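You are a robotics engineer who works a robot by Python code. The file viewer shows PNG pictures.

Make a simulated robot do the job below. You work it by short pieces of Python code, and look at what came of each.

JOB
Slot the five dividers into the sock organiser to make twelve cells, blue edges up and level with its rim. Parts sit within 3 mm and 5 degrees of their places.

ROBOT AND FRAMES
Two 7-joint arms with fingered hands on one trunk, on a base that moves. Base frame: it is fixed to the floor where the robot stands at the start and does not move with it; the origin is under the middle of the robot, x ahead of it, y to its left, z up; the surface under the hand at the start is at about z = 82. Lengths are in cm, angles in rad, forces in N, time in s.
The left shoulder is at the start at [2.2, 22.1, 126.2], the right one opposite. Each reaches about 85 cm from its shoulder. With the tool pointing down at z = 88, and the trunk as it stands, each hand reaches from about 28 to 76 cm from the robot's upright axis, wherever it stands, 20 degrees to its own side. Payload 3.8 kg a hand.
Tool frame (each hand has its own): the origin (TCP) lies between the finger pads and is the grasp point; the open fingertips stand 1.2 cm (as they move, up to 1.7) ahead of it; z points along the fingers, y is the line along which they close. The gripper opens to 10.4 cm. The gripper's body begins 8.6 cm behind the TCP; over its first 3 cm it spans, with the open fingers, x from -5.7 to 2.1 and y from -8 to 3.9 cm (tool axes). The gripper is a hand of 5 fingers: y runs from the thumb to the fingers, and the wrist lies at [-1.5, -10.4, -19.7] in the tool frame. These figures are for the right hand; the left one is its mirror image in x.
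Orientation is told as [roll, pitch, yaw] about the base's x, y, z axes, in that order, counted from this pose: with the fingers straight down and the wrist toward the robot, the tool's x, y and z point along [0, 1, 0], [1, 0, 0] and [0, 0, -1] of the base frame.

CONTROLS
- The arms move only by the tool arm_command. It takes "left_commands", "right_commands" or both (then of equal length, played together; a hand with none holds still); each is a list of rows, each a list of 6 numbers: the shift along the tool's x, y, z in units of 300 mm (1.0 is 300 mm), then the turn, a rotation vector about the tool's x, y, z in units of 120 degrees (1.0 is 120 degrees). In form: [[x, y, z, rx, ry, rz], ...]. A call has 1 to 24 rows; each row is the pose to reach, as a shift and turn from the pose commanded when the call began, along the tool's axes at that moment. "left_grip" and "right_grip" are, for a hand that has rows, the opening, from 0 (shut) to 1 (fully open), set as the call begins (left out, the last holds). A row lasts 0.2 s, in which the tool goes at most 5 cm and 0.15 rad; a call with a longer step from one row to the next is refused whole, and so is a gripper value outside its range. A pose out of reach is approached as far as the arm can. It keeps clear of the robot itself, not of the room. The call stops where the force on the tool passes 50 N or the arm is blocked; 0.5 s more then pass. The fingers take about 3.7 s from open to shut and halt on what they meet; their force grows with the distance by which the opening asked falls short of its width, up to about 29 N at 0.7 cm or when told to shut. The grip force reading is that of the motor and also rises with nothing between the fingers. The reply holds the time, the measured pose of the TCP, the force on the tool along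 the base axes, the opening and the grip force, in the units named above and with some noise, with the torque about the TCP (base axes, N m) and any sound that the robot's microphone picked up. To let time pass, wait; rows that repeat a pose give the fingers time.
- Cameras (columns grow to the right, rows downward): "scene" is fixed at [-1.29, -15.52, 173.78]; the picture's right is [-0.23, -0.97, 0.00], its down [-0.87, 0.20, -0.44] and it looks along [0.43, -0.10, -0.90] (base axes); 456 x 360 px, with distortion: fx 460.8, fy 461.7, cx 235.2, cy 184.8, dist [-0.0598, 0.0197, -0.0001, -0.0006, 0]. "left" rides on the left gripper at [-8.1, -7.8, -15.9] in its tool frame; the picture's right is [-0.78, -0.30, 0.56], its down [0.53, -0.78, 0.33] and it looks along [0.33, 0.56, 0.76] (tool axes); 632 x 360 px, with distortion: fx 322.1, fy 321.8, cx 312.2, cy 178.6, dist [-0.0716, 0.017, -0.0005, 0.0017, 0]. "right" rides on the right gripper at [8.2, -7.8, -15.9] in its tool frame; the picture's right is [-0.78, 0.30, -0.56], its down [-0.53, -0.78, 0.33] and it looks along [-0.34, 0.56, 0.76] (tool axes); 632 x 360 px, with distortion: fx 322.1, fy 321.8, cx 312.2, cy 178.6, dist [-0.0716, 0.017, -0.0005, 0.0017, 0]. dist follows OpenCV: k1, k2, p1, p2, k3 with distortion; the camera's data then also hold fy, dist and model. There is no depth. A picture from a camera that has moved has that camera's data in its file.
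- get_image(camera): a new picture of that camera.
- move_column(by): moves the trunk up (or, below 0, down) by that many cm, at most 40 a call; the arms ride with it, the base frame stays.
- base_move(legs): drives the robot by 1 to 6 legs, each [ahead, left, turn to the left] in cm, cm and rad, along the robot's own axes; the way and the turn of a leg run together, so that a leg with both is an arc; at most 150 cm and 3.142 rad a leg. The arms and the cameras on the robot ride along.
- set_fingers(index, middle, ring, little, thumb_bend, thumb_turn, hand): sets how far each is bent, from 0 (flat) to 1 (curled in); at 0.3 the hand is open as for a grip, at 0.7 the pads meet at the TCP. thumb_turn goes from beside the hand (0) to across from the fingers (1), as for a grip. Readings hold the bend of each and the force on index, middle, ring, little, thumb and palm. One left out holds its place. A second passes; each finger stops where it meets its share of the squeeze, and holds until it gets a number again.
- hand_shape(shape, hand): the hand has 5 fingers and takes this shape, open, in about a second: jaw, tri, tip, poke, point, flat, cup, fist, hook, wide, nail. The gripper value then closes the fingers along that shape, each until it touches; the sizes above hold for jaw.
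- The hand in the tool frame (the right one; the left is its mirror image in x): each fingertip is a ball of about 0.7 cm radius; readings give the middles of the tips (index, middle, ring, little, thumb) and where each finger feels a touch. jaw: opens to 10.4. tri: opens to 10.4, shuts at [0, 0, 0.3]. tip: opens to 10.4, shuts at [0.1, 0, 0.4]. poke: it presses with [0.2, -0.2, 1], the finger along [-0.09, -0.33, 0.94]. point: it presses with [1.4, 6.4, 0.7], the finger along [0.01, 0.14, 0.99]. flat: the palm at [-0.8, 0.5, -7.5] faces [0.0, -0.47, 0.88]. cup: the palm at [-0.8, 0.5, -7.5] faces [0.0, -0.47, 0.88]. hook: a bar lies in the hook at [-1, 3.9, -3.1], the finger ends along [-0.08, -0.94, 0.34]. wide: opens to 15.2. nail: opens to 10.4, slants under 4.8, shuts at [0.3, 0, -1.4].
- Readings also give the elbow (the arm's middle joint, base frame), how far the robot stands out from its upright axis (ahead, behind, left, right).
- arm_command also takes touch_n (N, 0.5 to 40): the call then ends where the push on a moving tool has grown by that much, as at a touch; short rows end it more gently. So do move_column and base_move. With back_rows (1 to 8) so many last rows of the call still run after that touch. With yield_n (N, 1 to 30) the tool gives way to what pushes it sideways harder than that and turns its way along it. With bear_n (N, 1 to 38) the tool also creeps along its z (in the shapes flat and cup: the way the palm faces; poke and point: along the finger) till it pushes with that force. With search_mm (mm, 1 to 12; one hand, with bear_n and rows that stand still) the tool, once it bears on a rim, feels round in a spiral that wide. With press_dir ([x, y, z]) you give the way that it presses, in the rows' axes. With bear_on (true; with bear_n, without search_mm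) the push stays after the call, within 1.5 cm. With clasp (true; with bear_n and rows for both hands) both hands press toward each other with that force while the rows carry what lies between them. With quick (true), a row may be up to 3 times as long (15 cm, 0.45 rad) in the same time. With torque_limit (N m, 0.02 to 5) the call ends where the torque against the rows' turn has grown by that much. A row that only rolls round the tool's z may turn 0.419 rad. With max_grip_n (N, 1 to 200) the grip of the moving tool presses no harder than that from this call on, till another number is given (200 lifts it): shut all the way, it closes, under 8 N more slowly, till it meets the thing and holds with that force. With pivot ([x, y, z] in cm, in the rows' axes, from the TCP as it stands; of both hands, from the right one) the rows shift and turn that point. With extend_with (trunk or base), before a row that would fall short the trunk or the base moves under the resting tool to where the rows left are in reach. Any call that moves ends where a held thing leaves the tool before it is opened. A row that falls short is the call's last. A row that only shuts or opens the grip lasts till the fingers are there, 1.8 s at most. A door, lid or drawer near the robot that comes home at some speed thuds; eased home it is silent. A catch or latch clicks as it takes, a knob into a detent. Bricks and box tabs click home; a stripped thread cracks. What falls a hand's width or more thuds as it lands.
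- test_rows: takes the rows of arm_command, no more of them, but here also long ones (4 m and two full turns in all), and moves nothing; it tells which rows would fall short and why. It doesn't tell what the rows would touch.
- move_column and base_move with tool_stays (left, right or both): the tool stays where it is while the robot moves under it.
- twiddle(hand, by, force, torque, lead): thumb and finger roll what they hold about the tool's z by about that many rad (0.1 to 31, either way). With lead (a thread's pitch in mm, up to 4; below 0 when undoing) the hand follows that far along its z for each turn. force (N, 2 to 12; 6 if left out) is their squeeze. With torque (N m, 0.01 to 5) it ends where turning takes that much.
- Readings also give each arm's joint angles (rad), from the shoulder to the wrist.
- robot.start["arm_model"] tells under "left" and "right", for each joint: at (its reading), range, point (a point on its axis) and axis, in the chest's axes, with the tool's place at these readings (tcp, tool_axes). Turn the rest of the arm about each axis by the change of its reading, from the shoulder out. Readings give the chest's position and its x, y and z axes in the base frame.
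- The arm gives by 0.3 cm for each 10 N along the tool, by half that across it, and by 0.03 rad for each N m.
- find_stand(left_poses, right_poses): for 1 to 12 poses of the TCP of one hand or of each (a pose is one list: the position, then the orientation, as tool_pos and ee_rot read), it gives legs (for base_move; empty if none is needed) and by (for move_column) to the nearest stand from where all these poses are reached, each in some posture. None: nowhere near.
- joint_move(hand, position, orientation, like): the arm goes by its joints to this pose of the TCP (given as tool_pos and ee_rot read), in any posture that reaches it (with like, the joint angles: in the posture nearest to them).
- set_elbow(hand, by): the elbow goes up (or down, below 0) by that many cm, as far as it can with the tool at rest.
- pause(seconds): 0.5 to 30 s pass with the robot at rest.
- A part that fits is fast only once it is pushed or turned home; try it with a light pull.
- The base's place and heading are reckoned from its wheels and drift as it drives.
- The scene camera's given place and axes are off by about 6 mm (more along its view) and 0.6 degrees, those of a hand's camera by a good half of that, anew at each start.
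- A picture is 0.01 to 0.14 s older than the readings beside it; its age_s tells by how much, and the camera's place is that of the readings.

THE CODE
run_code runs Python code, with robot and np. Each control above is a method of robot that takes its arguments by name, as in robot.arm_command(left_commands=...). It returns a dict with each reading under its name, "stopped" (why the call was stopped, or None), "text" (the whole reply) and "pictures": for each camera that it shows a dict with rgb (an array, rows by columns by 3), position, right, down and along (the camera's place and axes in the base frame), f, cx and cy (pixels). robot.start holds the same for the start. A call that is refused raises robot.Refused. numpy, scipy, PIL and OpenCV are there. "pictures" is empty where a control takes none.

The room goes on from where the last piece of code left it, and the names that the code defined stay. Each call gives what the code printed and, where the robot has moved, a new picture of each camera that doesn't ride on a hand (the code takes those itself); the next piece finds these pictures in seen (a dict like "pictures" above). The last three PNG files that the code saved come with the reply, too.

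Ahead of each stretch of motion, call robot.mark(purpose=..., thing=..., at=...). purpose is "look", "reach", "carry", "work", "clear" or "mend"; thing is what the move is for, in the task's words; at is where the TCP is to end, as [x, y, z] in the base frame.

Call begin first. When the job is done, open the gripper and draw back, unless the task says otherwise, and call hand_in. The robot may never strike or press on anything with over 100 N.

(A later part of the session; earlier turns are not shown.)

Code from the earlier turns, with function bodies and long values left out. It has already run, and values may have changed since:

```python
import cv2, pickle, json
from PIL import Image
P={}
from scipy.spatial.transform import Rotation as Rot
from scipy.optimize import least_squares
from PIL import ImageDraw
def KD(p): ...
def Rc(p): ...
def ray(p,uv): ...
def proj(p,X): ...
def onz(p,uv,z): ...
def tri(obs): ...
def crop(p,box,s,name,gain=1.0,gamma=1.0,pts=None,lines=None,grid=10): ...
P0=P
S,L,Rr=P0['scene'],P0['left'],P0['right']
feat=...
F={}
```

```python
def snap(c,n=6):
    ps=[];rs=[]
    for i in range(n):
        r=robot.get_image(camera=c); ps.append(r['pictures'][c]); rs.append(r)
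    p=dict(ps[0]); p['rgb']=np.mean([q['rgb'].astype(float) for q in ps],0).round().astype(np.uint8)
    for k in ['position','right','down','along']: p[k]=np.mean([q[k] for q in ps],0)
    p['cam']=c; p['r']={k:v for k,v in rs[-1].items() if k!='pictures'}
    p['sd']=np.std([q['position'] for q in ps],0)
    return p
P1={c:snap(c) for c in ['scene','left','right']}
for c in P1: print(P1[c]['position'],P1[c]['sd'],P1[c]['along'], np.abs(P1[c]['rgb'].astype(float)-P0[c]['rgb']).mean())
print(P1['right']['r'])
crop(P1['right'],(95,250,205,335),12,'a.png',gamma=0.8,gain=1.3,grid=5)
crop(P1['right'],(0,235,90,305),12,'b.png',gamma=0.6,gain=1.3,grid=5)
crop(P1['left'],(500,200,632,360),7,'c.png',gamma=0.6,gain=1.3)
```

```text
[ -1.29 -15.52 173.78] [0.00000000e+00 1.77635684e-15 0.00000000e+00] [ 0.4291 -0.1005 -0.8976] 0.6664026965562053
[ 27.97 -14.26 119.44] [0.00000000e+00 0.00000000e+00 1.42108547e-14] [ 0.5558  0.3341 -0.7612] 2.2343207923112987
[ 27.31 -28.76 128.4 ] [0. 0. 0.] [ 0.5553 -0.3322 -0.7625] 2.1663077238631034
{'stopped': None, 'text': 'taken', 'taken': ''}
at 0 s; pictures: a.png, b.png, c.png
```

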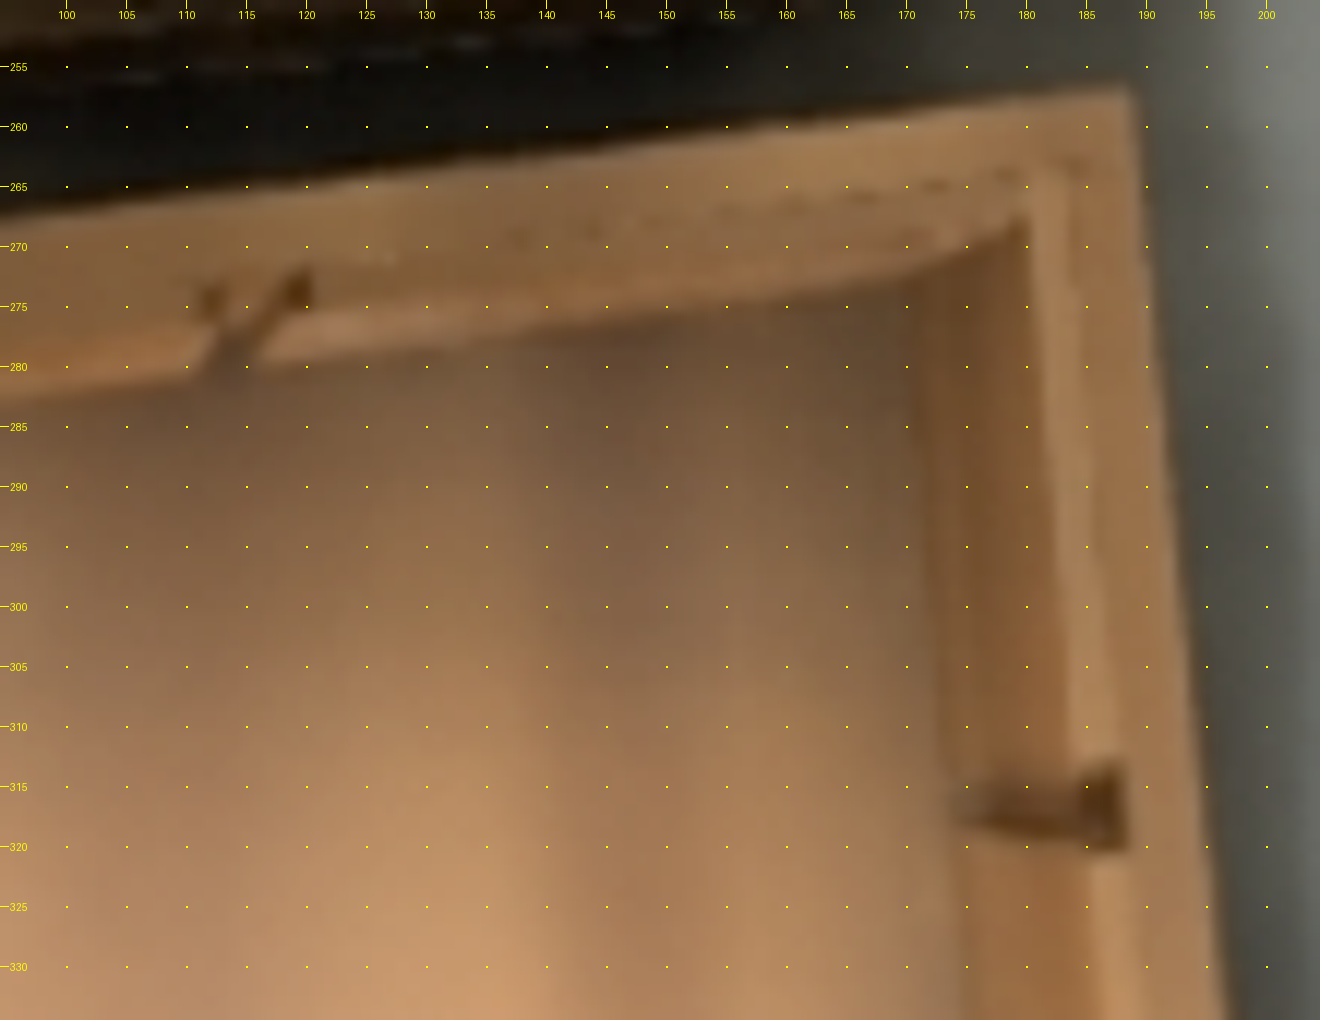

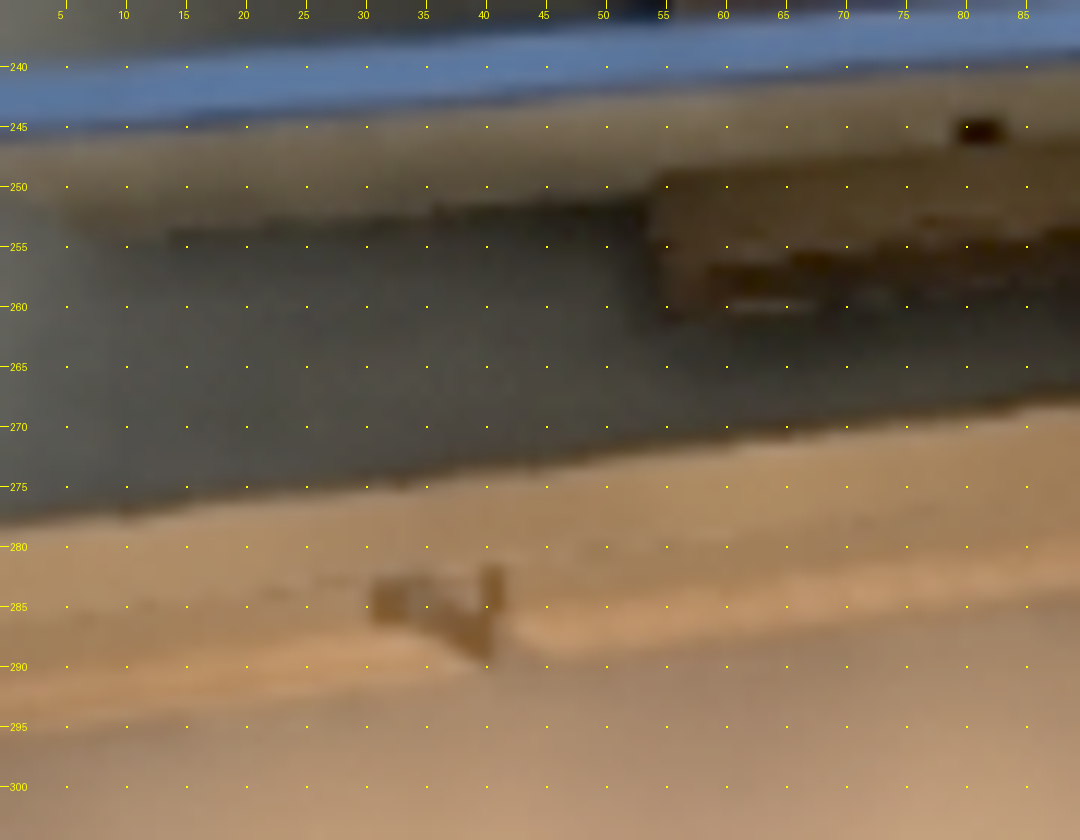

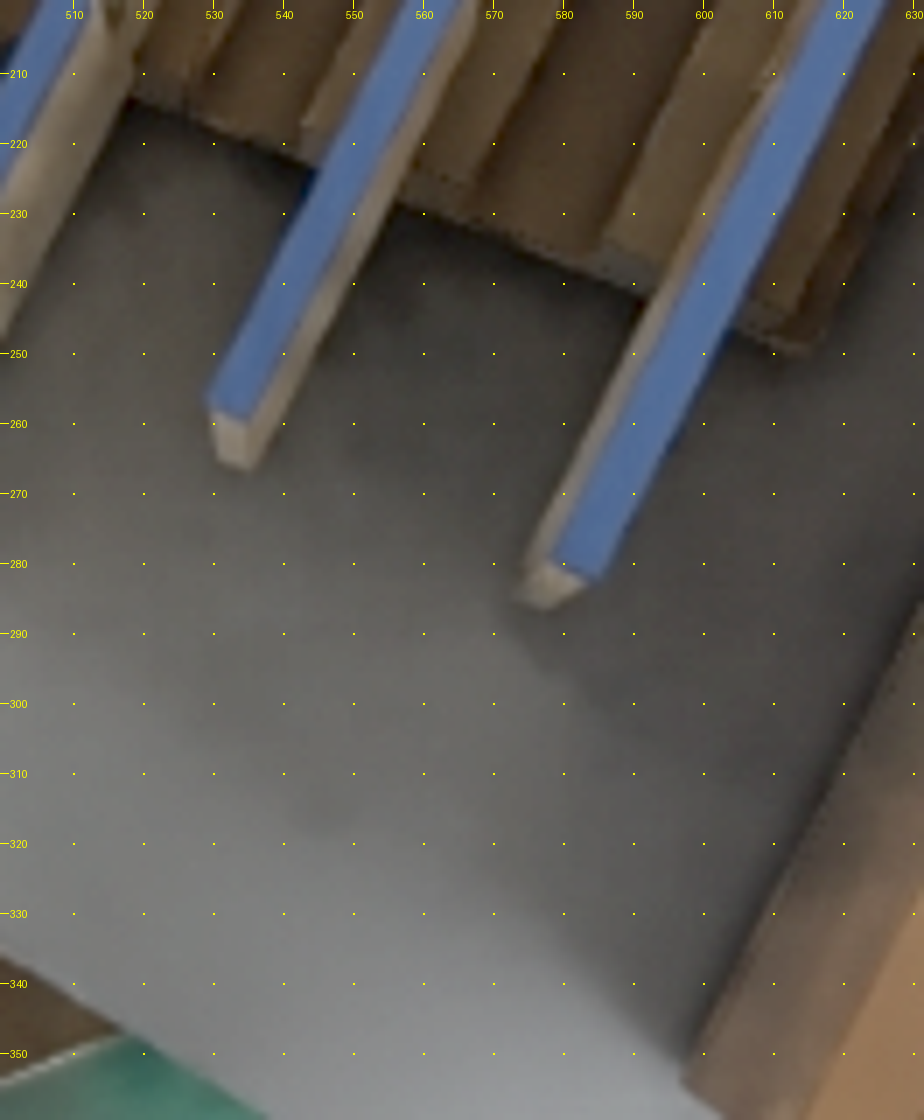

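```python
# parameter table: name -> (init, prior sd)
PR={}
for c,sp,sr in [('scene',.5,.008),('left',.3,.005),('right',.3,.005)]:
    for i in range(3): PR[f'{c}_t{i}']=(0,sp*(1.5 if i==2 else 1)); PR[f'{c}_r{i}']=(0,sr)
PR.update(rx=(40.4,5),ry=(-22.8,5),ra=(-0.98,.2),rz=(89,3),rp=(3.6,1),LL=(27.6,2),LS=(20.5,2),H=(5,2),T=(.5,.2),
  c1=(-8,2),c2=(-1.5,2),c3=(6,2),g=(3.4,1),bx=(18,5),by=(-34,5),ba=(-0.98,.2),bz=(88,3),wall=(.8,.3),gd=(.5,.2),clr=(.08,.03),tz=(82,.6))
for i in range(1,6): PR[f'du{i}']=(0,.4); PR[f'dv{i}']=(0,.1); PR[f'da{i}']=(0,.004)
def cam(p,q):
    c=p['cam']; R=Rc(p); o=dict(p)
    o['position']=p['position']+R@np.array([q[f'{c}_t{i}'] for i in range(3)])
    R2=R@Rot.from_rotvec([q[f'{c}_r{i}'] for i in range(3)]).as_matrix()
    o['right'],o['down'],o['along']=R2.T; return o
def UV(a): return np.array([np.cos(a),np.sin(a),0]),np.array([-np.sin(a),np.cos(a),0])
Z=np.array([0,0,1.])
def dpt(q,i,s,t=0,h=0):
    u,v=UV(q['ra']); c=np.array([q['rx'],q['ry'],q['rz']])+v*((3-i)*q['rp']+q[f'dv{i}'])+u*q[f'du{i}']
    u,v=UV(q['ra']+q[f'da{i}']); return c+u*s+v*t+Z*h
def bpt(q,a,b,h=0):
    u,v=UV(q['ba']); return np.array([q['bx'],q['by'],q['bz']])+u*a+v*b+Z*h
S,L,Rr=P1['scene'],P1['left'],P1['right']
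mp={id(P0['scene']):S,id(P0['left']):L,id(P0['right']):Rr}
OBS=[]
fn={'d1far':lambda q:dpt(q,1,q['LL']/2),'d1near':lambda q:dpt(q,1,-q['LL']/2),
'd1s1':lambda q:dpt(q,1,q['c1']),'d1s2':lambda q:dpt(q,1,q['c2']),'d1s3':lambda q:dpt(q,1,q['c3']),
'd3far':lambda q:dpt(q,3,q['LL']/2),'d3near':lambda q:dpt(q,3,-q['LL']/2),
'd3s1':lambda q:dpt(q,3,-q['c3']),'d3s2':lambda q:dpt(q,3,-q['c2']),'d3s3':lambda q:dpt(q,3,-q['c1'])}
for i in (2,4,5):
    fn[f'd{i}far']=lambda q,i=i:dpt(q,i,q['LS']/2); fn[f'd{i}near']=lambda q,i=i:dpt(q,i,-q['LS']/2)
A_=lambda q:q['LS']/2+q['clr']; B_=lambda q:q['LL']/2+q['clr']
fn['boxc']=lambda q:bpt(q,A_(q)+q['wall'],B_(q)+q['wall'])
for k,o in feat.items():
    if k in fn:
        for p,uv in o: OBS.append((k,mp[id(p)],fn[k],uv,.6))
def add(k,p,f,uv,sd=.6): OBS.append((k,p,f,uv,sd))
add('bFR',S,lambda q:bpt(q,A_(q)+q['wall'],-B_(q)-q['wall']),(403.3,279.8))
add('bNL',S,lambda q:bpt(q,-A_(q)-q['wall'],B_(q)+q['wall']),(208.3,261.3))
add('bNL',L,lambda q:bpt(q,-A_(q)-q['wall'],B_(q)+q['wall'],q['tz']-q['bz']),(596.5,353.8),1)
add('bFRi',S,lambda q:bpt(q,A_(q)-q['gd'],-B_(q)+q['gd']),(395.5,279.7))
add('bFLi',Rr,lambda q:bpt(q,A_(q)-q['gd'],B_(q)-q['gd']),(180.3,267.4))
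for k,uv in [('c1',(306.7,206.8)),('c2',(332.7,228.3)),('c3',(363.7,253.5))]:
    add('g'+k,S,lambda q,k=k:bpt(q,A_(q)-q['gd']/2,-q[k]),uv)
add('gc1',Rr,lambda q:bpt(q,A_(q)-q['gd']/2,-q['c1']),(186.2,316.8))
add('gl+',Rr,lambda q:bpt(q,q['g'],B_(q)-q['gd']/2),(115.7,274.1))
add('gl-',Rr,lambda q:bpt(q,-q['g'],B_(q)-q['gd']/2),(35.9,284.4))
add('gl+',S,lambda q:bpt(q,q['g'],B_(q)-q['gd']/2),(262.7,211.5),1)
add('gl-',S,lambda q:bpt(q,-q['g'],B_(q)-q['gd']/2),(239.5,235.7),1)
add('d4nb',L,lambda q:dpt(q,4,-q['LS']/2,0,-q['H']),(533,266))
add('d5nb',L,lambda q:dpt(q,5,-q['LS']/2,0,-q['H']),(575.8,285.5))
add('d3nb',L,lambda q:dpt(q,3,-q['LL']/2,-q['T']/2,-q['H']),(482,280.3),1)
add('d1nb',L,lambda q:dpt(q,1,-q['LL']/2,-q['T']/2,-q['H']),(421.5,247.5),1)
add('d3fb',Rr,lambda q:dpt(q,3,q['LL']/2,-q['T']/2,-q['H']),(215.5,191.5),1)
add('d4fb',Rr,lambda q:dpt(q,4,q['LS']/2,-q['T']/2,-q['H']),(194,214.3),1)
add('d5fb',Rr,lambda q:dpt(q,5,q['LS']/2,-q['T']/2,-q['H']),(195.5,238),1)
def solve(q0=None,verbose=True):
    ks=list(PR); x0=np.array([(q0 or {}).get(k,PR[k][0]) for k in ks]); m=np.array([PR[k][0] for k in ks]); sd=np.array([PR[k][1] for k in ks])
    def res(x):
        q=dict(zip(ks,x)); cc={}; r=[]
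        for k,p,f,uv,s in OBS:
            if id(p) not in cc: cc[id(p)]=cam(p,q)
            r+=list((proj(cc[id(p)],f(q))[0]-uv)/s)
        return np.r_[r,(x-m)/sd]
    o=least_squares(res,x0,x_scale=sd); C=np.linalg.inv(o.jac.T@o.jac); q=dict(zip(ks,o.x))
    if verbose:
        print('cost',o.cost,len(OBS))
        print({k:(round(q[k],3),round(C[i,i]**.5,3)) for i,k in enumerate(ks)})
        print([(k,p['cam'],np.round(o.fun[2*i:2*i+2]*s,1).tolist()) for i,(k,p,f,uv,s) in enumerate(OBS) if np.abs(o.fun[2*i:2*i+2]).max()>1.3])
    return q
np.set_printoptions(suppress=True,precision=3,legacy='1.25')
Q=solve()
Sc=cam(S,Q);Lc=cam(L,Q);Rcc=cam(Rr,Q)
u,v=UV(Q['ra'])
f=lambda X:np.round([X@u,X@v,X[2]],1)
print('table corner',f(onz(Sc,(250,108.3),82)),f(onz(Rcc,(243,133),82)))
print('table back edge',f(onz(Sc,(455,262),82)),'front left',f(onz(Lc,(381,261),82)),'front',f(onz(Sc,(218,299),82)),f(onz(Lc,(520,350),82)))
print('box',f(bpt(Q,0,0)),[f(dpt(Q,i,0)) for i in range(1,6)])
# wall corner (vertical line)
def res(x):
    r=[]
    for p,uv in [(Sc,(247,100)),(Sc,(249.5,5)),(Rcc,(247,128)),(Rcc,(362,1)),(Lc,(501,10))]:
        o,d=ray(p,uv); n=np.cross(d,Z); n/=np.linalg.norm(n); r.append((np.r_[x,0]-o)@n)
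    return r
o=least_squares(res,[62,-34]); print('wall corner',f(np.r_[o.x,0]),o.fun)
print('battery',f(onz(Sc,(415,265),83.5)))
```

```text
cost 13.423048952669406 64
{'scene_t0': (0.06, 0.398), 'scene_r0': (-0.007, 0.004), 'scene_t1': (0.203, 0.376), 'scene_r1': (-0.0, 0.004), 'scene_t2': (0.291, 0.611), 'scene_r2': (0.001, 0.004), 'left_t0': (0.003, 0.229), 'left_r0': (-0.002, 0.003), 'left_t1': (-0.108, 0.228), 'left_r1': (-0.003, 0.004), 'left_t2': (0.34, 0.299), 'left_r2': (-0.002, 0.003), 'right_t0': (0.051, 0.238), 'right_r0': (-0.001, 0.004), 'right_t1': (0.021, 0.231), 'right_r1': (0.0, 0.004), 'right_t2': (-0.475, 0.284), 'right_r2': (0.003, 0.004), 'rx': (40.591, 0.335), 'ry': (-22.768, 0.282), 'ra': (-0.978, 0.004), 'rz': (88.644, 0.504), 'rp': (3.413, 0.051), 'LL': (27.728, 0.31), 'LS': (20.718, 0.23), 'H': (5.609, 0.226), 'T': (0.442, 0.124), 'c1': (-8.04, 0.094), 'c2': (-1.517, 0.039), 'c3': (6.011, 0.074), 'g': (3.405, 0.056), 'bx': (17.975, 0.263), 'by': (-33.627, 0.273), 'ba': (-0.98, 0.004), 'bz': (88.852, 0.561), 'wall': (0.681, 0.052), 'gd': (0.395, 0.064), 'clr': (0.072, 0.028), 'tz': (81.872, 0.523), 'du1': (0.046, 0.182), 'dv1': (0.002, 0.079), 'da1': (0.0, 0.003), 'du2': (0.016, 0.181), 'dv2': (-0.006, 0.059), 'da2': (0.001, 0.003), 'du3': (0.008, 0.181), 'dv3': (0.0, 0.048), 'da3': (0.001, 0.002), 'du4': (-0.023, 0.181), 'dv4': (0.009, 0.06), 'da4': (-0.001, 0.003), 'du5': (-0.046, 0.182), 'dv5': (-0.005, 0.079), 'da5': (-0.001, 0.003)}
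[]
table corner [61.8 31.5 82. ] [61.8 31.6 82. ]
table back edge [ 62.4 -25.1  82. ] front left [24.  31.4 82. ] front [23.9  5.7 82. ] [23.8 15.5 82. ]
box [37.9 -3.9 88.9] [array([41.6, 27.8, 88.6]), array([41.6, 24.4, 88.6]), array([41.6, 21. , 88.6]), array([41.5, 17.5, 88.6]), array([41.5, 14.1, 88.6])]
wall corner [65.7 35.9  0. ] [-0.055  0.135  0.032 -0.084 -0.028]
battery [ 55.5 -19.1  83.5]
at 0 s; pictures: none, as the robot has not moved
```

```python
R0=np.array([[0,1,0],[1,0,0],[0,0,-1.]]).T
def Rof(rpy): return Rot.from_euler('xyz',rpy).as_matrix()@R0
def rpyof(R): return Rot.from_matrix(R@R0.T).as_euler('xyz')
AM=robot.start['arm_model']
def fk(hand,qj,st):
    m=AM[hand]; pts=np.array(m['point'],float); ax=np.array(m['axis'],float); tcp=np.array(m['tcp'],float); T=np.array(m['tool_axes']).T
    for i in range(7):
        R=Rot.from_rotvec(ax[i]/np.linalg.norm(ax[i])*(qj[i]-m['at'][i])).as_matrix(); o=pts[i].copy()
        pts[i+1:]=(pts[i+1:]-o)@R.T+o; ax[i+1:]=ax[i+1:]@R.T; tcp=R@(tcp-o)+o; T=R@T
    C=np.array(st['chest axes']).T; c=np.array(st['chest position'])
    return C@tcp+c,C@T,pts@C.T+c
def ik(hand,p,R,q0,st,w=0.02):
    rg=np.array(AM[hand]['range'])
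    def res(qj):
        t,T,_=fk(hand,qj,st); return np.r_[t-p,30*Rot.from_matrix(T@R.T).as_rotvec(),w*(qj-q0)]
    o=least_squares(res,np.clip(q0,rg[:,0]+1e-3,rg[:,1]-1e-3),bounds=(rg[:,0],rg[:,1])); return o.x,np.linalg.norm(o.fun[:6])
st=robot.start
def rows_from(p0,Rr0,poses):
    return [list(np.r_[Rr0.T@(np.array(p)-p0)/30,Rot.from_matrix(Rr0.T@R).as_rotvec()/np.radians(120)]) for p,R in poses]
ya=Q['ra']+np.pi/2
p0=np.array(st['right_tool_pos']);Rt=Rof(st['right_ee_rot'])
tests={'d1':[(dpt(Q,1,0,0,8),Rof([0,0,ya])),(dpt(Q,1,0,0,-1),Rof([0,0,ya])),(dpt(Q,1,0,0,8),Rof([0,0,ya])),(dpt(Q,5,0,0,8),Rof([0,0,ya-.5])),(bpt(Q,-3.4,0,8),Rof([0,0,ya-np.pi/2])),(bpt(Q,-3.4,0,-1),Rof([0,0,ya-np.pi/2]))],
'd1f':[(dpt(Q,1,0,0,8),Rof([0,0,ya])),(dpt(Q,5,0,0,8),Rof([0,0,ya-.5])),(bpt(Q,3.4,0,8),Rof([0,0,ya-np.pi/2])),(bpt(Q,3.4,0,-1),Rof([0,0,ya-np.pi/2]))],
'd3n':[(dpt(Q,3,0,0,8),Rof([0,0,ya])),(dpt(Q,3,0,0,-1),Rof([0,0,ya])),(dpt(Q,3,0,0,8),Rof([0,0,ya])),(bpt(Q,-3.4,0,8),Rof([0,0,ya+np.pi/2])),(bpt(Q,-3.4,0,-1),Rof([0,0,ya+np.pi/2]))],
'd3f':[(dpt(Q,3,0,0,8),Rof([0,0,ya])),(dpt(Q,3,0,0,-1),Rof([0,0,ya])),(dpt(Q,3,0,0,8),Rof([0,0,ya])),(bpt(Q,3.4,0,8),Rof([0,0,ya+np.pi/2])),(bpt(Q,3.4,0,-1),Rof([0,0,ya+np.pi/2]))],
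's':[(dpt(Q,5,0,0,8),Rof([0,0,ya])),(bpt(Q,0,-6,8),Rof([0,0,ya])),(bpt(Q,0,-6,-1),Rof([0,0,ya]))]}
for k,ps in tests.items():
    print(k,robot.test_rows(right_commands=rows_from(p0,Rt,ps))['text'])
    qj=np.array(st['right_joint angles'])
    for p,R in ps:
        qj,e=ik('right',p,R,qj,st); _,_,pts=fk('right',qj,st)
        print('   ',np.round(p,1),np.round(qj,2),round(e,2),'elbow',np.round(pts[3],0),f(pts[3]),'wrist',f(pts[5]))
```

```text
d1 right hand would fall short: row 5, 6 (row 5: joint 4 at its end (1 is at the shoulder); short by 19.1 cm and 1.065 rad; the last pose is in reach with the trunk moved by 10.0 cm; with extend_with the robot looks for a place from which the rows are in reach)
right fingertips at the last pose, as now bent (base frame): [[19.8, -35.2, 87.7], [18.4, -36.2, 87.6], [17.0, -37.2, 88.0], [15.7, -37.8, 89.9], [12.8, -25.8, 87.8]]
    [ 46.3 -19.   96.6] [-0.8   2.36  0.35  2.03  1.14 -0.22  0.87] 0.0 elbow [ 20. -42. 139.] [ 46.   -6.9 138.5] wrist [ 43.1  17.3 116.4]
    [ 46.3 -19.   87.6] [-1.15  2.35  0.49  1.9   0.53 -0.23  1.34] 0.0 elbow [ 23. -42. 132.] [ 47.8  -4.3 131.7] wrist [ 43.1  17.3 107.4]
    [ 46.3 -19.   96.6] [-0.74  2.52  0.23  2.03  0.71 -0.1   1.42] 0.0 elbow [ 21. -39. 141.] [ 43.9  -4.1 141.4] wrist [ 43.1  17.3 116.4]
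    [ 34.9 -26.5  96.6] [-0.31  2.18 -0.21  2.5   0.43 -0.6   1.76] 0.0 elbow [ 10. -47. 140.] [ 44.4 -17.3 140.4] wrist [ 37.8   4.2 116.4]
    [ 16.1 -30.8  96.9] [ 0.43  1.23 -1.16  2.51  0.37 -2.01  2.2 ] 12.12 elbow [  8. -49. 115.] [ 44.9 -20.7 115.3] wrist [ 26.7   6.  108.9]
    [ 16.1 -30.8  87.9] [-0.99 -0.4   0.07  2.51 -0.65 -0.94  0.82] 4.97 elbow [-19. -11. 110.] [ -1.8 -22.2 109.8] wrist [ 24.2  -3.3 102.7]
d1f right hand would fall short: row 3, 4 (row 3: joint 4 at its end (1 is at the shoulder); short by 17.5 cm and 1.047 rad; the last pose is in reach with the trunk moved by 5.0 cm; with extend_with the robot looks for a place from which the rows are in reach)
right fingertips at the last pose, as now bent (base frame): [[23.6, -40.8, 87.7], [22.2, -41.9, 87.6], [20.8, -42.8, 88.0], [19.5, -43.5, 89.9], [16.5, -31.5, 87.8]]
    [ 46.3 -19.   96.6] [-0.8   2.36  0.35  2.03  1.14 -0.22  0.87] 0.0 elbow [ 20. -42. 139.] [ 46.   -6.9 138.5] wrist [ 43.1  17.3 116.4]
    [ 34.9 -26.5  96.6] [-0.23  2.   -0.25  2.5   0.55 -0.68  1.51] 0.0 elbow [  8. -49. 136.] [ 45.1 -20.8 136.5] wrist [ 37.8   4.2 116.4]
    [ 19.9 -36.5  96.9] [-0.48  2.57 -0.39  2.51  0.7  -0.77  2.74] 8.6 elbow [ 16. -39. 146.] [ 41.5  -8.2 145.6] wrist [ 38.8  -0.5 113.7]
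    [ 19.9 -36.5  87.9] [-0.94  2.28 -0.24  2.51  0.27 -1.23  3.  ] 2.59 elbow [ 19. -45. 134.] [ 47.8  -9.2 134.1] wrist [ 32.3  -4.5 105.5]
d3n every row is in reach
right fingertips at the last pose, as now bent (base frame): [[12.3, -26.2, 87.7], [13.7, -25.2, 87.6], [15.1, -24.2, 88.0], [16.4, -23.6, 89.9], [19.3, -35.6, 87.8]]
    [ 40.6 -22.8  96.6] [ 0.66  1.41 -0.91  2.22  1.14 -0.8   0.26] 0.0 elbow [  8. -51. 122.] [ 46.3 -21.8 121.6] wrist [ 43.1  10.5 116.4]
    [ 40.6 -22.8  87.6] [ 0.54  1.29 -1.    2.08  0.93 -0.66  0.28] 0.0 elbow [  9. -50. 118.] [ 45.9 -20.6 117.8] wrist [ 43.1  10.5 107.4]
    [ 40.6 -22.8  96.6] [ 0.65  1.41 -0.89  2.22  1.14 -0.81  0.26] 0.0 elbow [  8. -51. 122.] [ 46.3 -21.9 121.6] wrist [ 43.1  10.5 116.4]
    [ 16.1 -30.8  96.9] [ 0.88  1.95 -1.32  2.39  2.1  -1.23 -1.93] 0.0 elbow [ -3. -50. 132.] [ 39.9 -30.9 132.2] wrist [ 45.   -2.4 116.6]
    [ 16.1 -30.8  87.9] [ 0.76  1.75 -1.45  2.24  1.95 -1.05 -1.97] 0.0 elbow [  1. -51. 128.] [ 43.2 -28.  128.2] wrist [ 45.   -2.4 107.6]
d3f every row is in reach
right fingertips at the last pose, as now bent (base frame): [[16.1, -31.9, 87.7], [17.5, -30.8, 87.6], [18.9, -29.9, 88.0], [20.2, -29.2, 89.9], [23.1, -41.2, 87.8]]
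    [ 40.6 -22.8  96.6] [ 0.66  1.41 -0.91  2.22  1.14 -0.8   0.26] 0.0 elbow [  8. -51. 122.] [ 46.3 -21.8 121.6] wrist [ 43.1  10.5 116.4]
    [ 40.6 -22.8  87.6] [ 0.54  1.29 -1.    2.08  0.93 -0.66  0.28] 0.0 elbow [  9. -50. 118.] [ 45.9 -20.6 117.8] wrist [ 43.1  10.5 107.4]
    [ 40.6 -22.8  96.6] [ 0.65  1.41 -0.89  2.22  1.14 -0.81  0.26] 0.0 elbow [  8. -51. 122.] [ 46.3 -21.9 121.6] wrist [ 43.1  10.5 116.4]
    [ 19.9 -36.5  96.9] [ 0.87  1.88 -1.27  2.16  2.16 -1.36 -2.05] 0.0 elbow [ -2. -51. 131.] [ 41.1 -29.9 131.1] wrist [ 51.8  -2.4 116.6]
    [ 19.9 -36.5  87.9] [ 0.77  1.71 -1.39  2.02  2.05 -1.19 -2.12] 0.0 elbow [  2. -51. 128.] [ 43.7 -27.3 127.5] wrist [ 51.8  -2.4 107.6]
s right hand would fall short: row 2, 3 (row 2: joint 4 at its end (1 is at the shoulder); short by 15.4 cm and 0.0 rad; another posture of the arm reaches the last pose; with extend_with the robot looks for a place from which the rows are in reach)
right fingertips at the last pose, as now bent (base frame): [[17.4, -33.1, 87.7], [18.5, -34.5, 87.6], [19.4, -35.9, 88.0], [20.1, -37.2, 89.9], [8.1, -40.2, 87.8]]
    [ 34.9 -26.5  96.6] [ 0.49  1.74 -0.87  2.37  1.23 -0.54  0.24] 0.0 elbow [  3. -51. 130.] [ 44.1 -26.5 129.6] wrist [ 43.    3.7 116.4]
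    [ 13.  -37.   96.9] [ 0.77  2.57 -1.75  2.51  2.84 -0.41 -1.9 ] 0.76 elbow [-13. -41. 143.] [ 26.1 -33.8 143. ] wrist [ 40.2 -20.7 116.2]
    [ 13.  -37.   87.9] [ 0.93  2.27 -2.04  2.37  2.79 -0.19 -2.01] 0.0 elbow [-12. -46. 136.] [ 31.7 -35.6 135.7] wrist [ 39.4 -20.3 107.6]
at 0 s; pictures: scene
```

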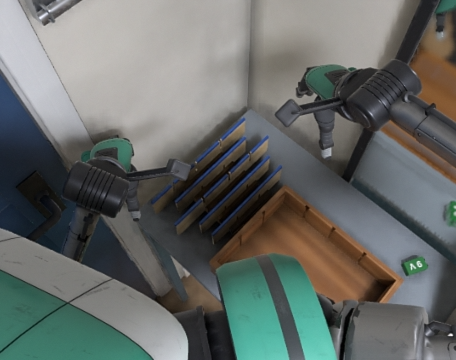

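```python
Ry=lambda a:Rof([0,0,a])
def seq():
    s=[]
    s+=[(dpt(Q,1,0,0,3),ya),(dpt(Q,1,0,0,-1),ya),(dpt(Q,1,0,0,7),ya),(dpt(Q,5,0,0,7),ya-.7),(bpt(Q,3.4,0,7),ya-np.pi/2),(bpt(Q,3.4,0,-1),ya-np.pi/2),(bpt(Q,3.4,0,4),ya-np.pi/2)]
    s+=[(dpt(Q,3,0,0,3),ya),(dpt(Q,3,0,0,-1),ya),(dpt(Q,3,0,0,7),ya),(bpt(Q,-3.4,0,7),ya+np.pi/2),(bpt(Q,-3.4,0,-1),ya+np.pi/2),(bpt(Q,-3.4,0,4),ya+np.pi/2)]
    s+=[(dpt(Q,2,0,0,3),ya),(dpt(Q,2,0,0,-1),ya),(dpt(Q,2,0,0,7),ya),(bpt(Q,0,-6,7),ya),(bpt(Q,0,-6,-1),ya)]
    return s
for d in [(-15,0,0),(-15,0,8),(-18,6,0),(-18,6,5),(-20,4,0),(-22,6,0),(-15,5,10),(-20,10,0),(-12,4,10)]:
    ps=[(p-np.array(d),Ry(a)) for p,a in seq()]
    print(d,robot.test_rows(right_commands=rows_from(p0,Rt,ps))['text'].split('\n')[0])
ps=[list(p)+[0,0,a] for p,a in [seq()[i] for i in (1,2,4,5,8,10,11,16,17)]]
print(robot.find_stand(right_poses=ps)['text'])
```

```text
(-15, 0, 0) every row is in reach
(-15, 0, 8) every row is in reach
(-18, 6, 0) every row is in reach
(-18, 6, 5) every row is in reach
(-20, 4, 0) every row is in reach
(-22, 6, 0) every row is in reach
(-15, 5, 10) every row is in reach
(-20, 10, 0) every row is in reach
(-12, 4, 10) every row is in reach
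legs: [[-7.5, 7.5, 0.0]]
by: 0.0
at 0 s; pictures: scene
```

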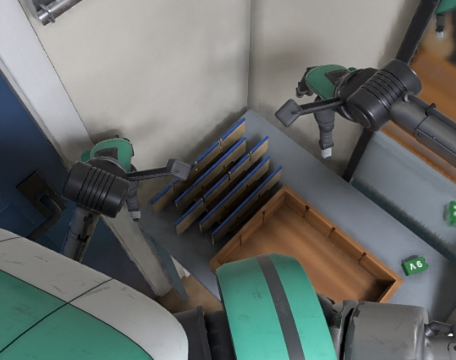

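```python
def show(r,h='right'):
    global ST
    ST=r
    print('t',r.get('clock'),'stop',r['stopped'],'| pos',r[h+'_tool_pos'],'rot',r[h+'_ee_rot'],'F',r[h+'_wrist_force'],'T',r[h+'_ft_torque'],'w',r[h+'_gripper_width'],'gf',r[h+'_gripper_force'])
    print('   ff',r[h+'_finger forces'],'tips',r[h+'_fingertips'],'q',r[h+'_joint angles'],'elbow',r[h+'_elbow'])
    ex={k:v for k,v in r.items() if k not in robot.start}
    if ex: print('   ',ex)
robot.mark(purpose='reach',thing='dividers and sock organiser',at=[19.3,-32.9,112.5])
r=robot.base_move(legs=[[-16,4,0]]); show(r); print(r['text'])
P2={c:snap(c) for c in ['scene','left','right']}
for c,p in P2.items():
    print(c,p['position'],p['along'])
    im=Image.fromarray(p['rgb']); im.resize((im.width*3,im.height*3) if c=='scene' else (im.width*2,im.height*2),Image.LANCZOS).save(f'{c}.png')
```

```text
t 2.1 stop None | pos [19.26, -32.69, 112.49] rot [0.002, 0.0, 0.002] F [0.3, -0.7, -0.3] T [0.03, 0.0, -0.01] w 10.41 gf 0.0
   ff [0.0, 0.1, 0.0, 0.1, 0.1, 0.0] tips [[0.63, 5.79, 0.25], [-1.05, 5.93, 0.45], [-2.77, 5.88, 0.03], [-4.31, 5.68, -1.88], [0.06, -5.82, 0.24]] q [0.733, 2.204, -0.688, 2.389, 1.662, -0.714, 0.529] elbow [-21.99, -42.65, 139.89]
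clock: 2.1
left_tool_pos: [19.91, -1.85, 103.41]
left_ee_rot: [-0.001, 0.001, 0.003]
left_wrist_force: [0.6, 0.0, -0.2]
left_ft_torque: [-0.04, -0.03, 0.04]
left_gripper_width: 10.36
left_gripper_force: 0.1
left_shape: jaw
left_bend: [0.3, 0.3, 0.3, 0.3, 0.3, 0.97]
left_finger forces: [0.0, 0.1, 0.0, 0.0, 0.0, 0.0]
left_fingertips: [[-0.58, 5.74, 0.3], [1.12, 5.91, 0.39], [2.74, 6.0, -0.01], [4.31, 5.69, -1.9], [-0.06, -5.93, 0.25]]
left_joint angles: [0.342, -0.187, -0.852, 2.122, -0.417, -1.99, 0.623]
left_elbow: [-3.62, 18.4, 99.69]
right_tool_pos: [19.26, -32.69, 112.49]
right_ee_rot: [0.002, 0.0, 0.002]
right_wrist_force: [0.3, -0.7, -0.3]
right_ft_torque: [0.03, 0.0, -0.01]
right_gripper_width: 10.41
right_gripper_force: 0.0
right_shape: jaw
right_bend: [0.3, 0.3, 0.3, 0.3, 0.3, 0.97]
right_finger forces: [0.0, 0.1, 0.0, 0.1, 0.1, 0.0]
right_fingertips: [[0.63, 5.79, 0.25], [-1.05, 5.93, 0.45], [-2.77, 5.88, 0.03], [-4.31, 5.68, -1.88], [0.06, -5.82, 0.24]]
right_joint angles: [0.733, 2.204, -0.688, 2.389, 1.662, -0.714, 0.529]
right_elbow: [-21.99, -42.65, 139.89]
trunk travel left (down, up): [-33.5, 12.2]
robot x, y, heading: [-16.28, 3.77, 0.002]
stands out: [43.6, 36.5, 32.1, 54.3]
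chest position: [-17.87, 3.96, 126.47]
chest axes: [[0.9992, 0.0017, -0.0412], [-0.0017, 1.0, 0.0003], [0.0412, -0.0002, 0.9992]]
scene [ -1.29 -15.52 173.78] [ 0.429 -0.101 -0.898]
left [ 11.95 -10.15 119.4 ] [ 0.555  0.335 -0.761]
right [ 11.37 -24.63 128.31] [ 0.555 -0.331 -0.763]
at 2 s; pictures: scene, scene.png, left.png, right.png
```

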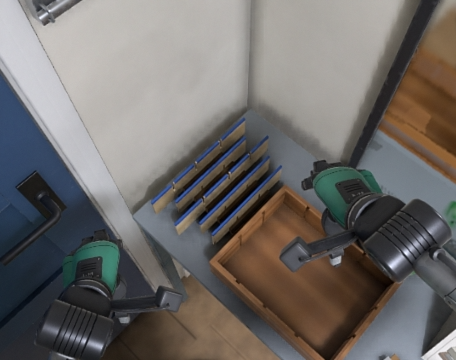

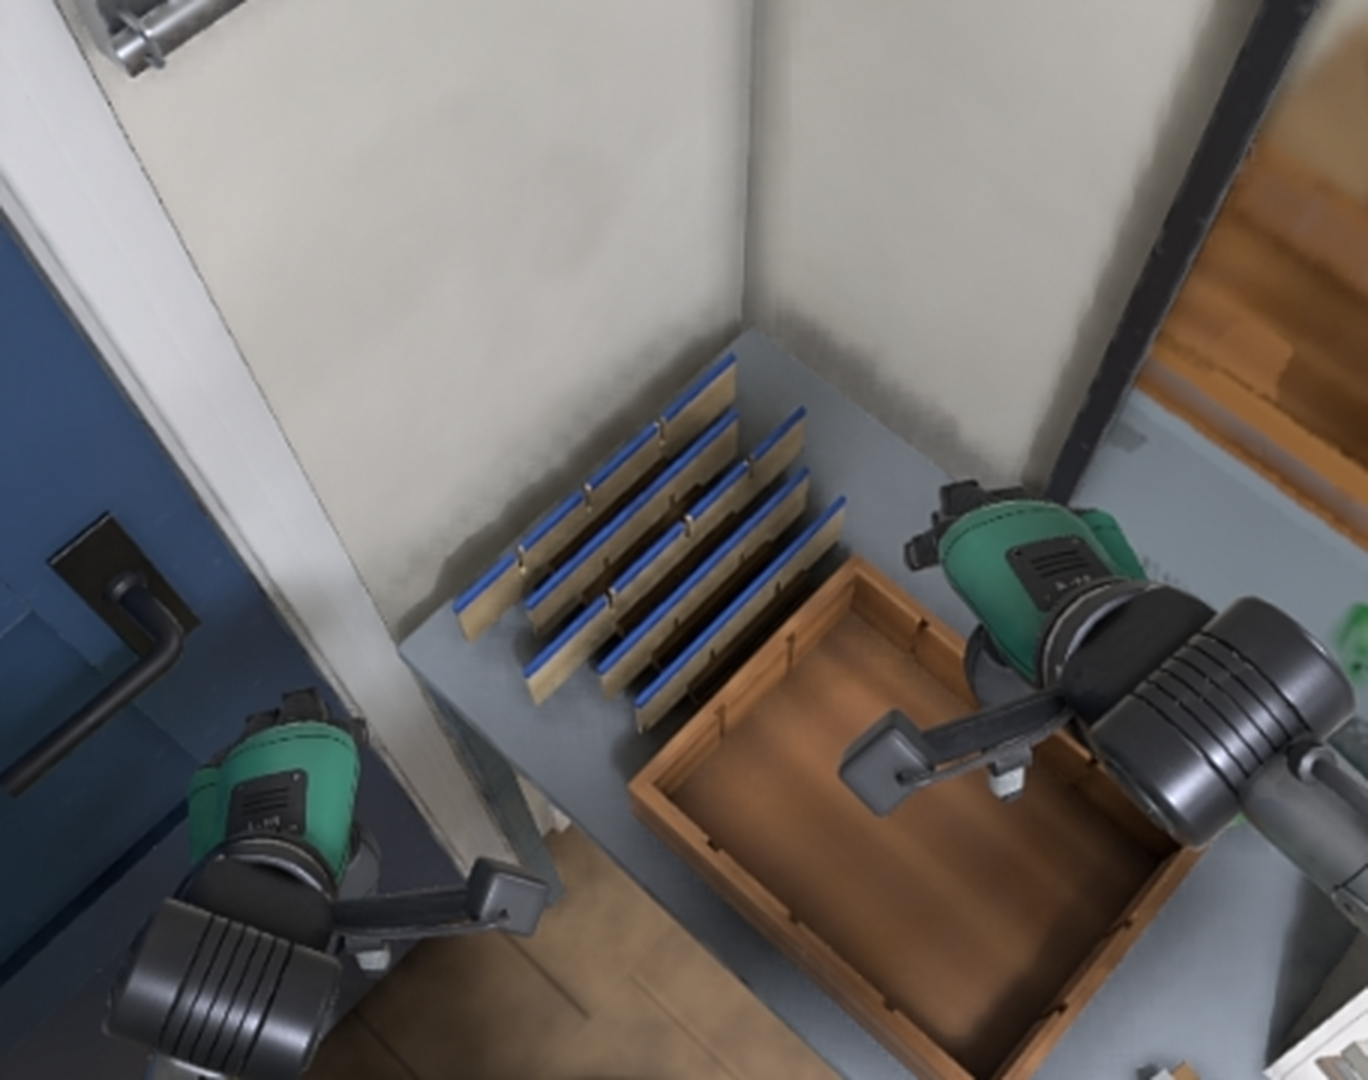

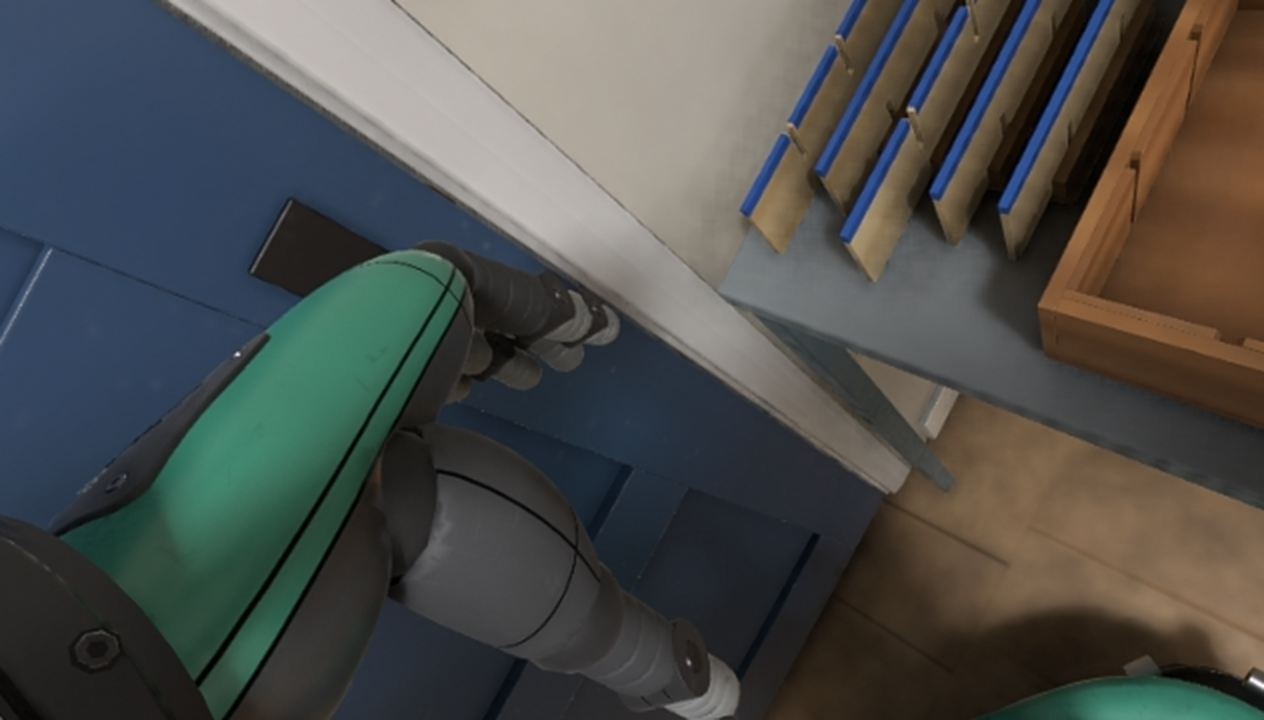

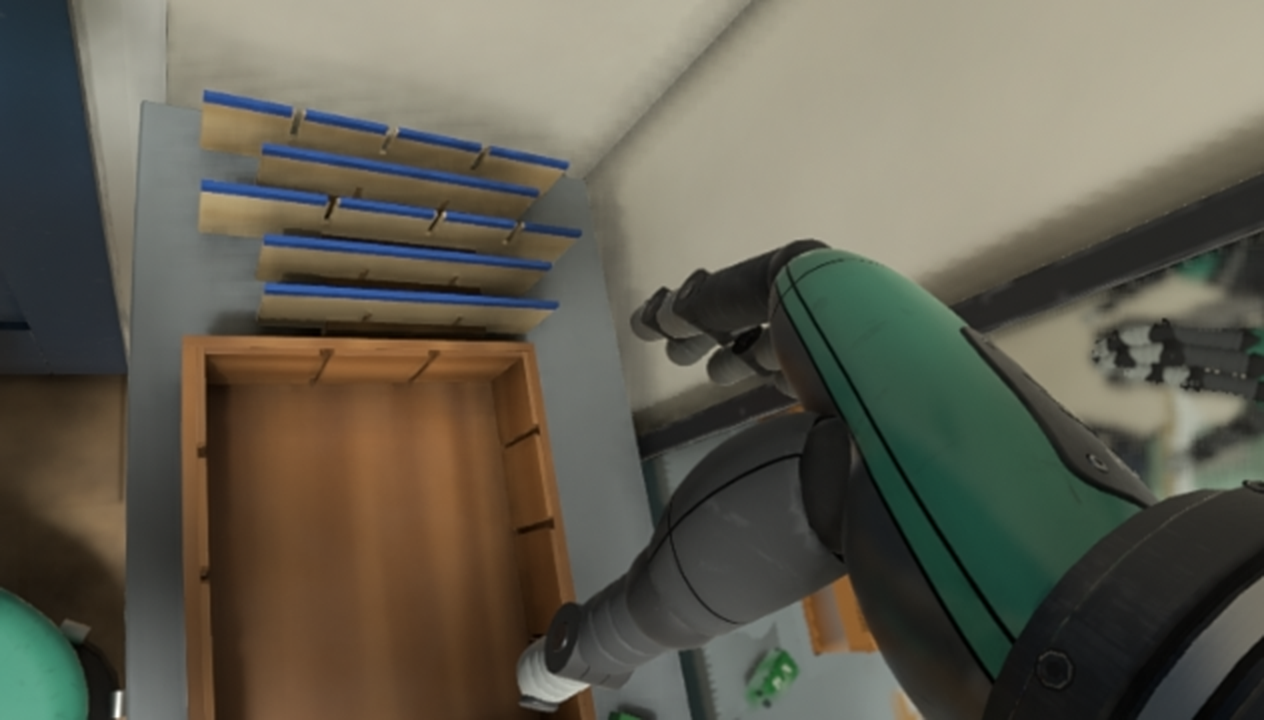

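```python
def boxlines(q):
    Ls=[];A=A_(q);B=B_(q);w=q['wall'];gd=q['gd']
    for a,b in [(A+w,B+w),(A-gd,B-gd)]:
        c=[bpt(q,a,b),bpt(q,-a,b),bpt(q,-a,-b),bpt(q,a,-b)]; Ls+=[(c[i],c[(i+1)%4]) for i in range(4)]
    return Ls
def mouths(q):
    A=A_(q)-q['gd']/2;B=B_(q)-q['gd']/2
    return [bpt(q,s*A,-q[k]) for s in(1,-1) for k in('c1','c2','c3')]+[bpt(q,t*q['g'],s*B) for s in(1,-1) for t in(1,-1)]
crop(cam(P2['right'],Q),(85,35,305,205),6,'a.png',gamma=0.8,gain=1.2,pts=mouths(Q)+[g(Q) for g in fn.values()])
crop(cam(P2['left'],Q),(360,0,632,215),5,'b.png',gamma=0.8,gain=1.2,pts=mouths(Q)+[g(Q) for g in fn.values()])
crop(cam(P2['scene'],Q),(200,175,410,360),6,'c.png',gamma=0.8,gain=1.2,pts=mouths(Q))
```

```text
at 2 s; pictures: a.png, b.png, c.png
```

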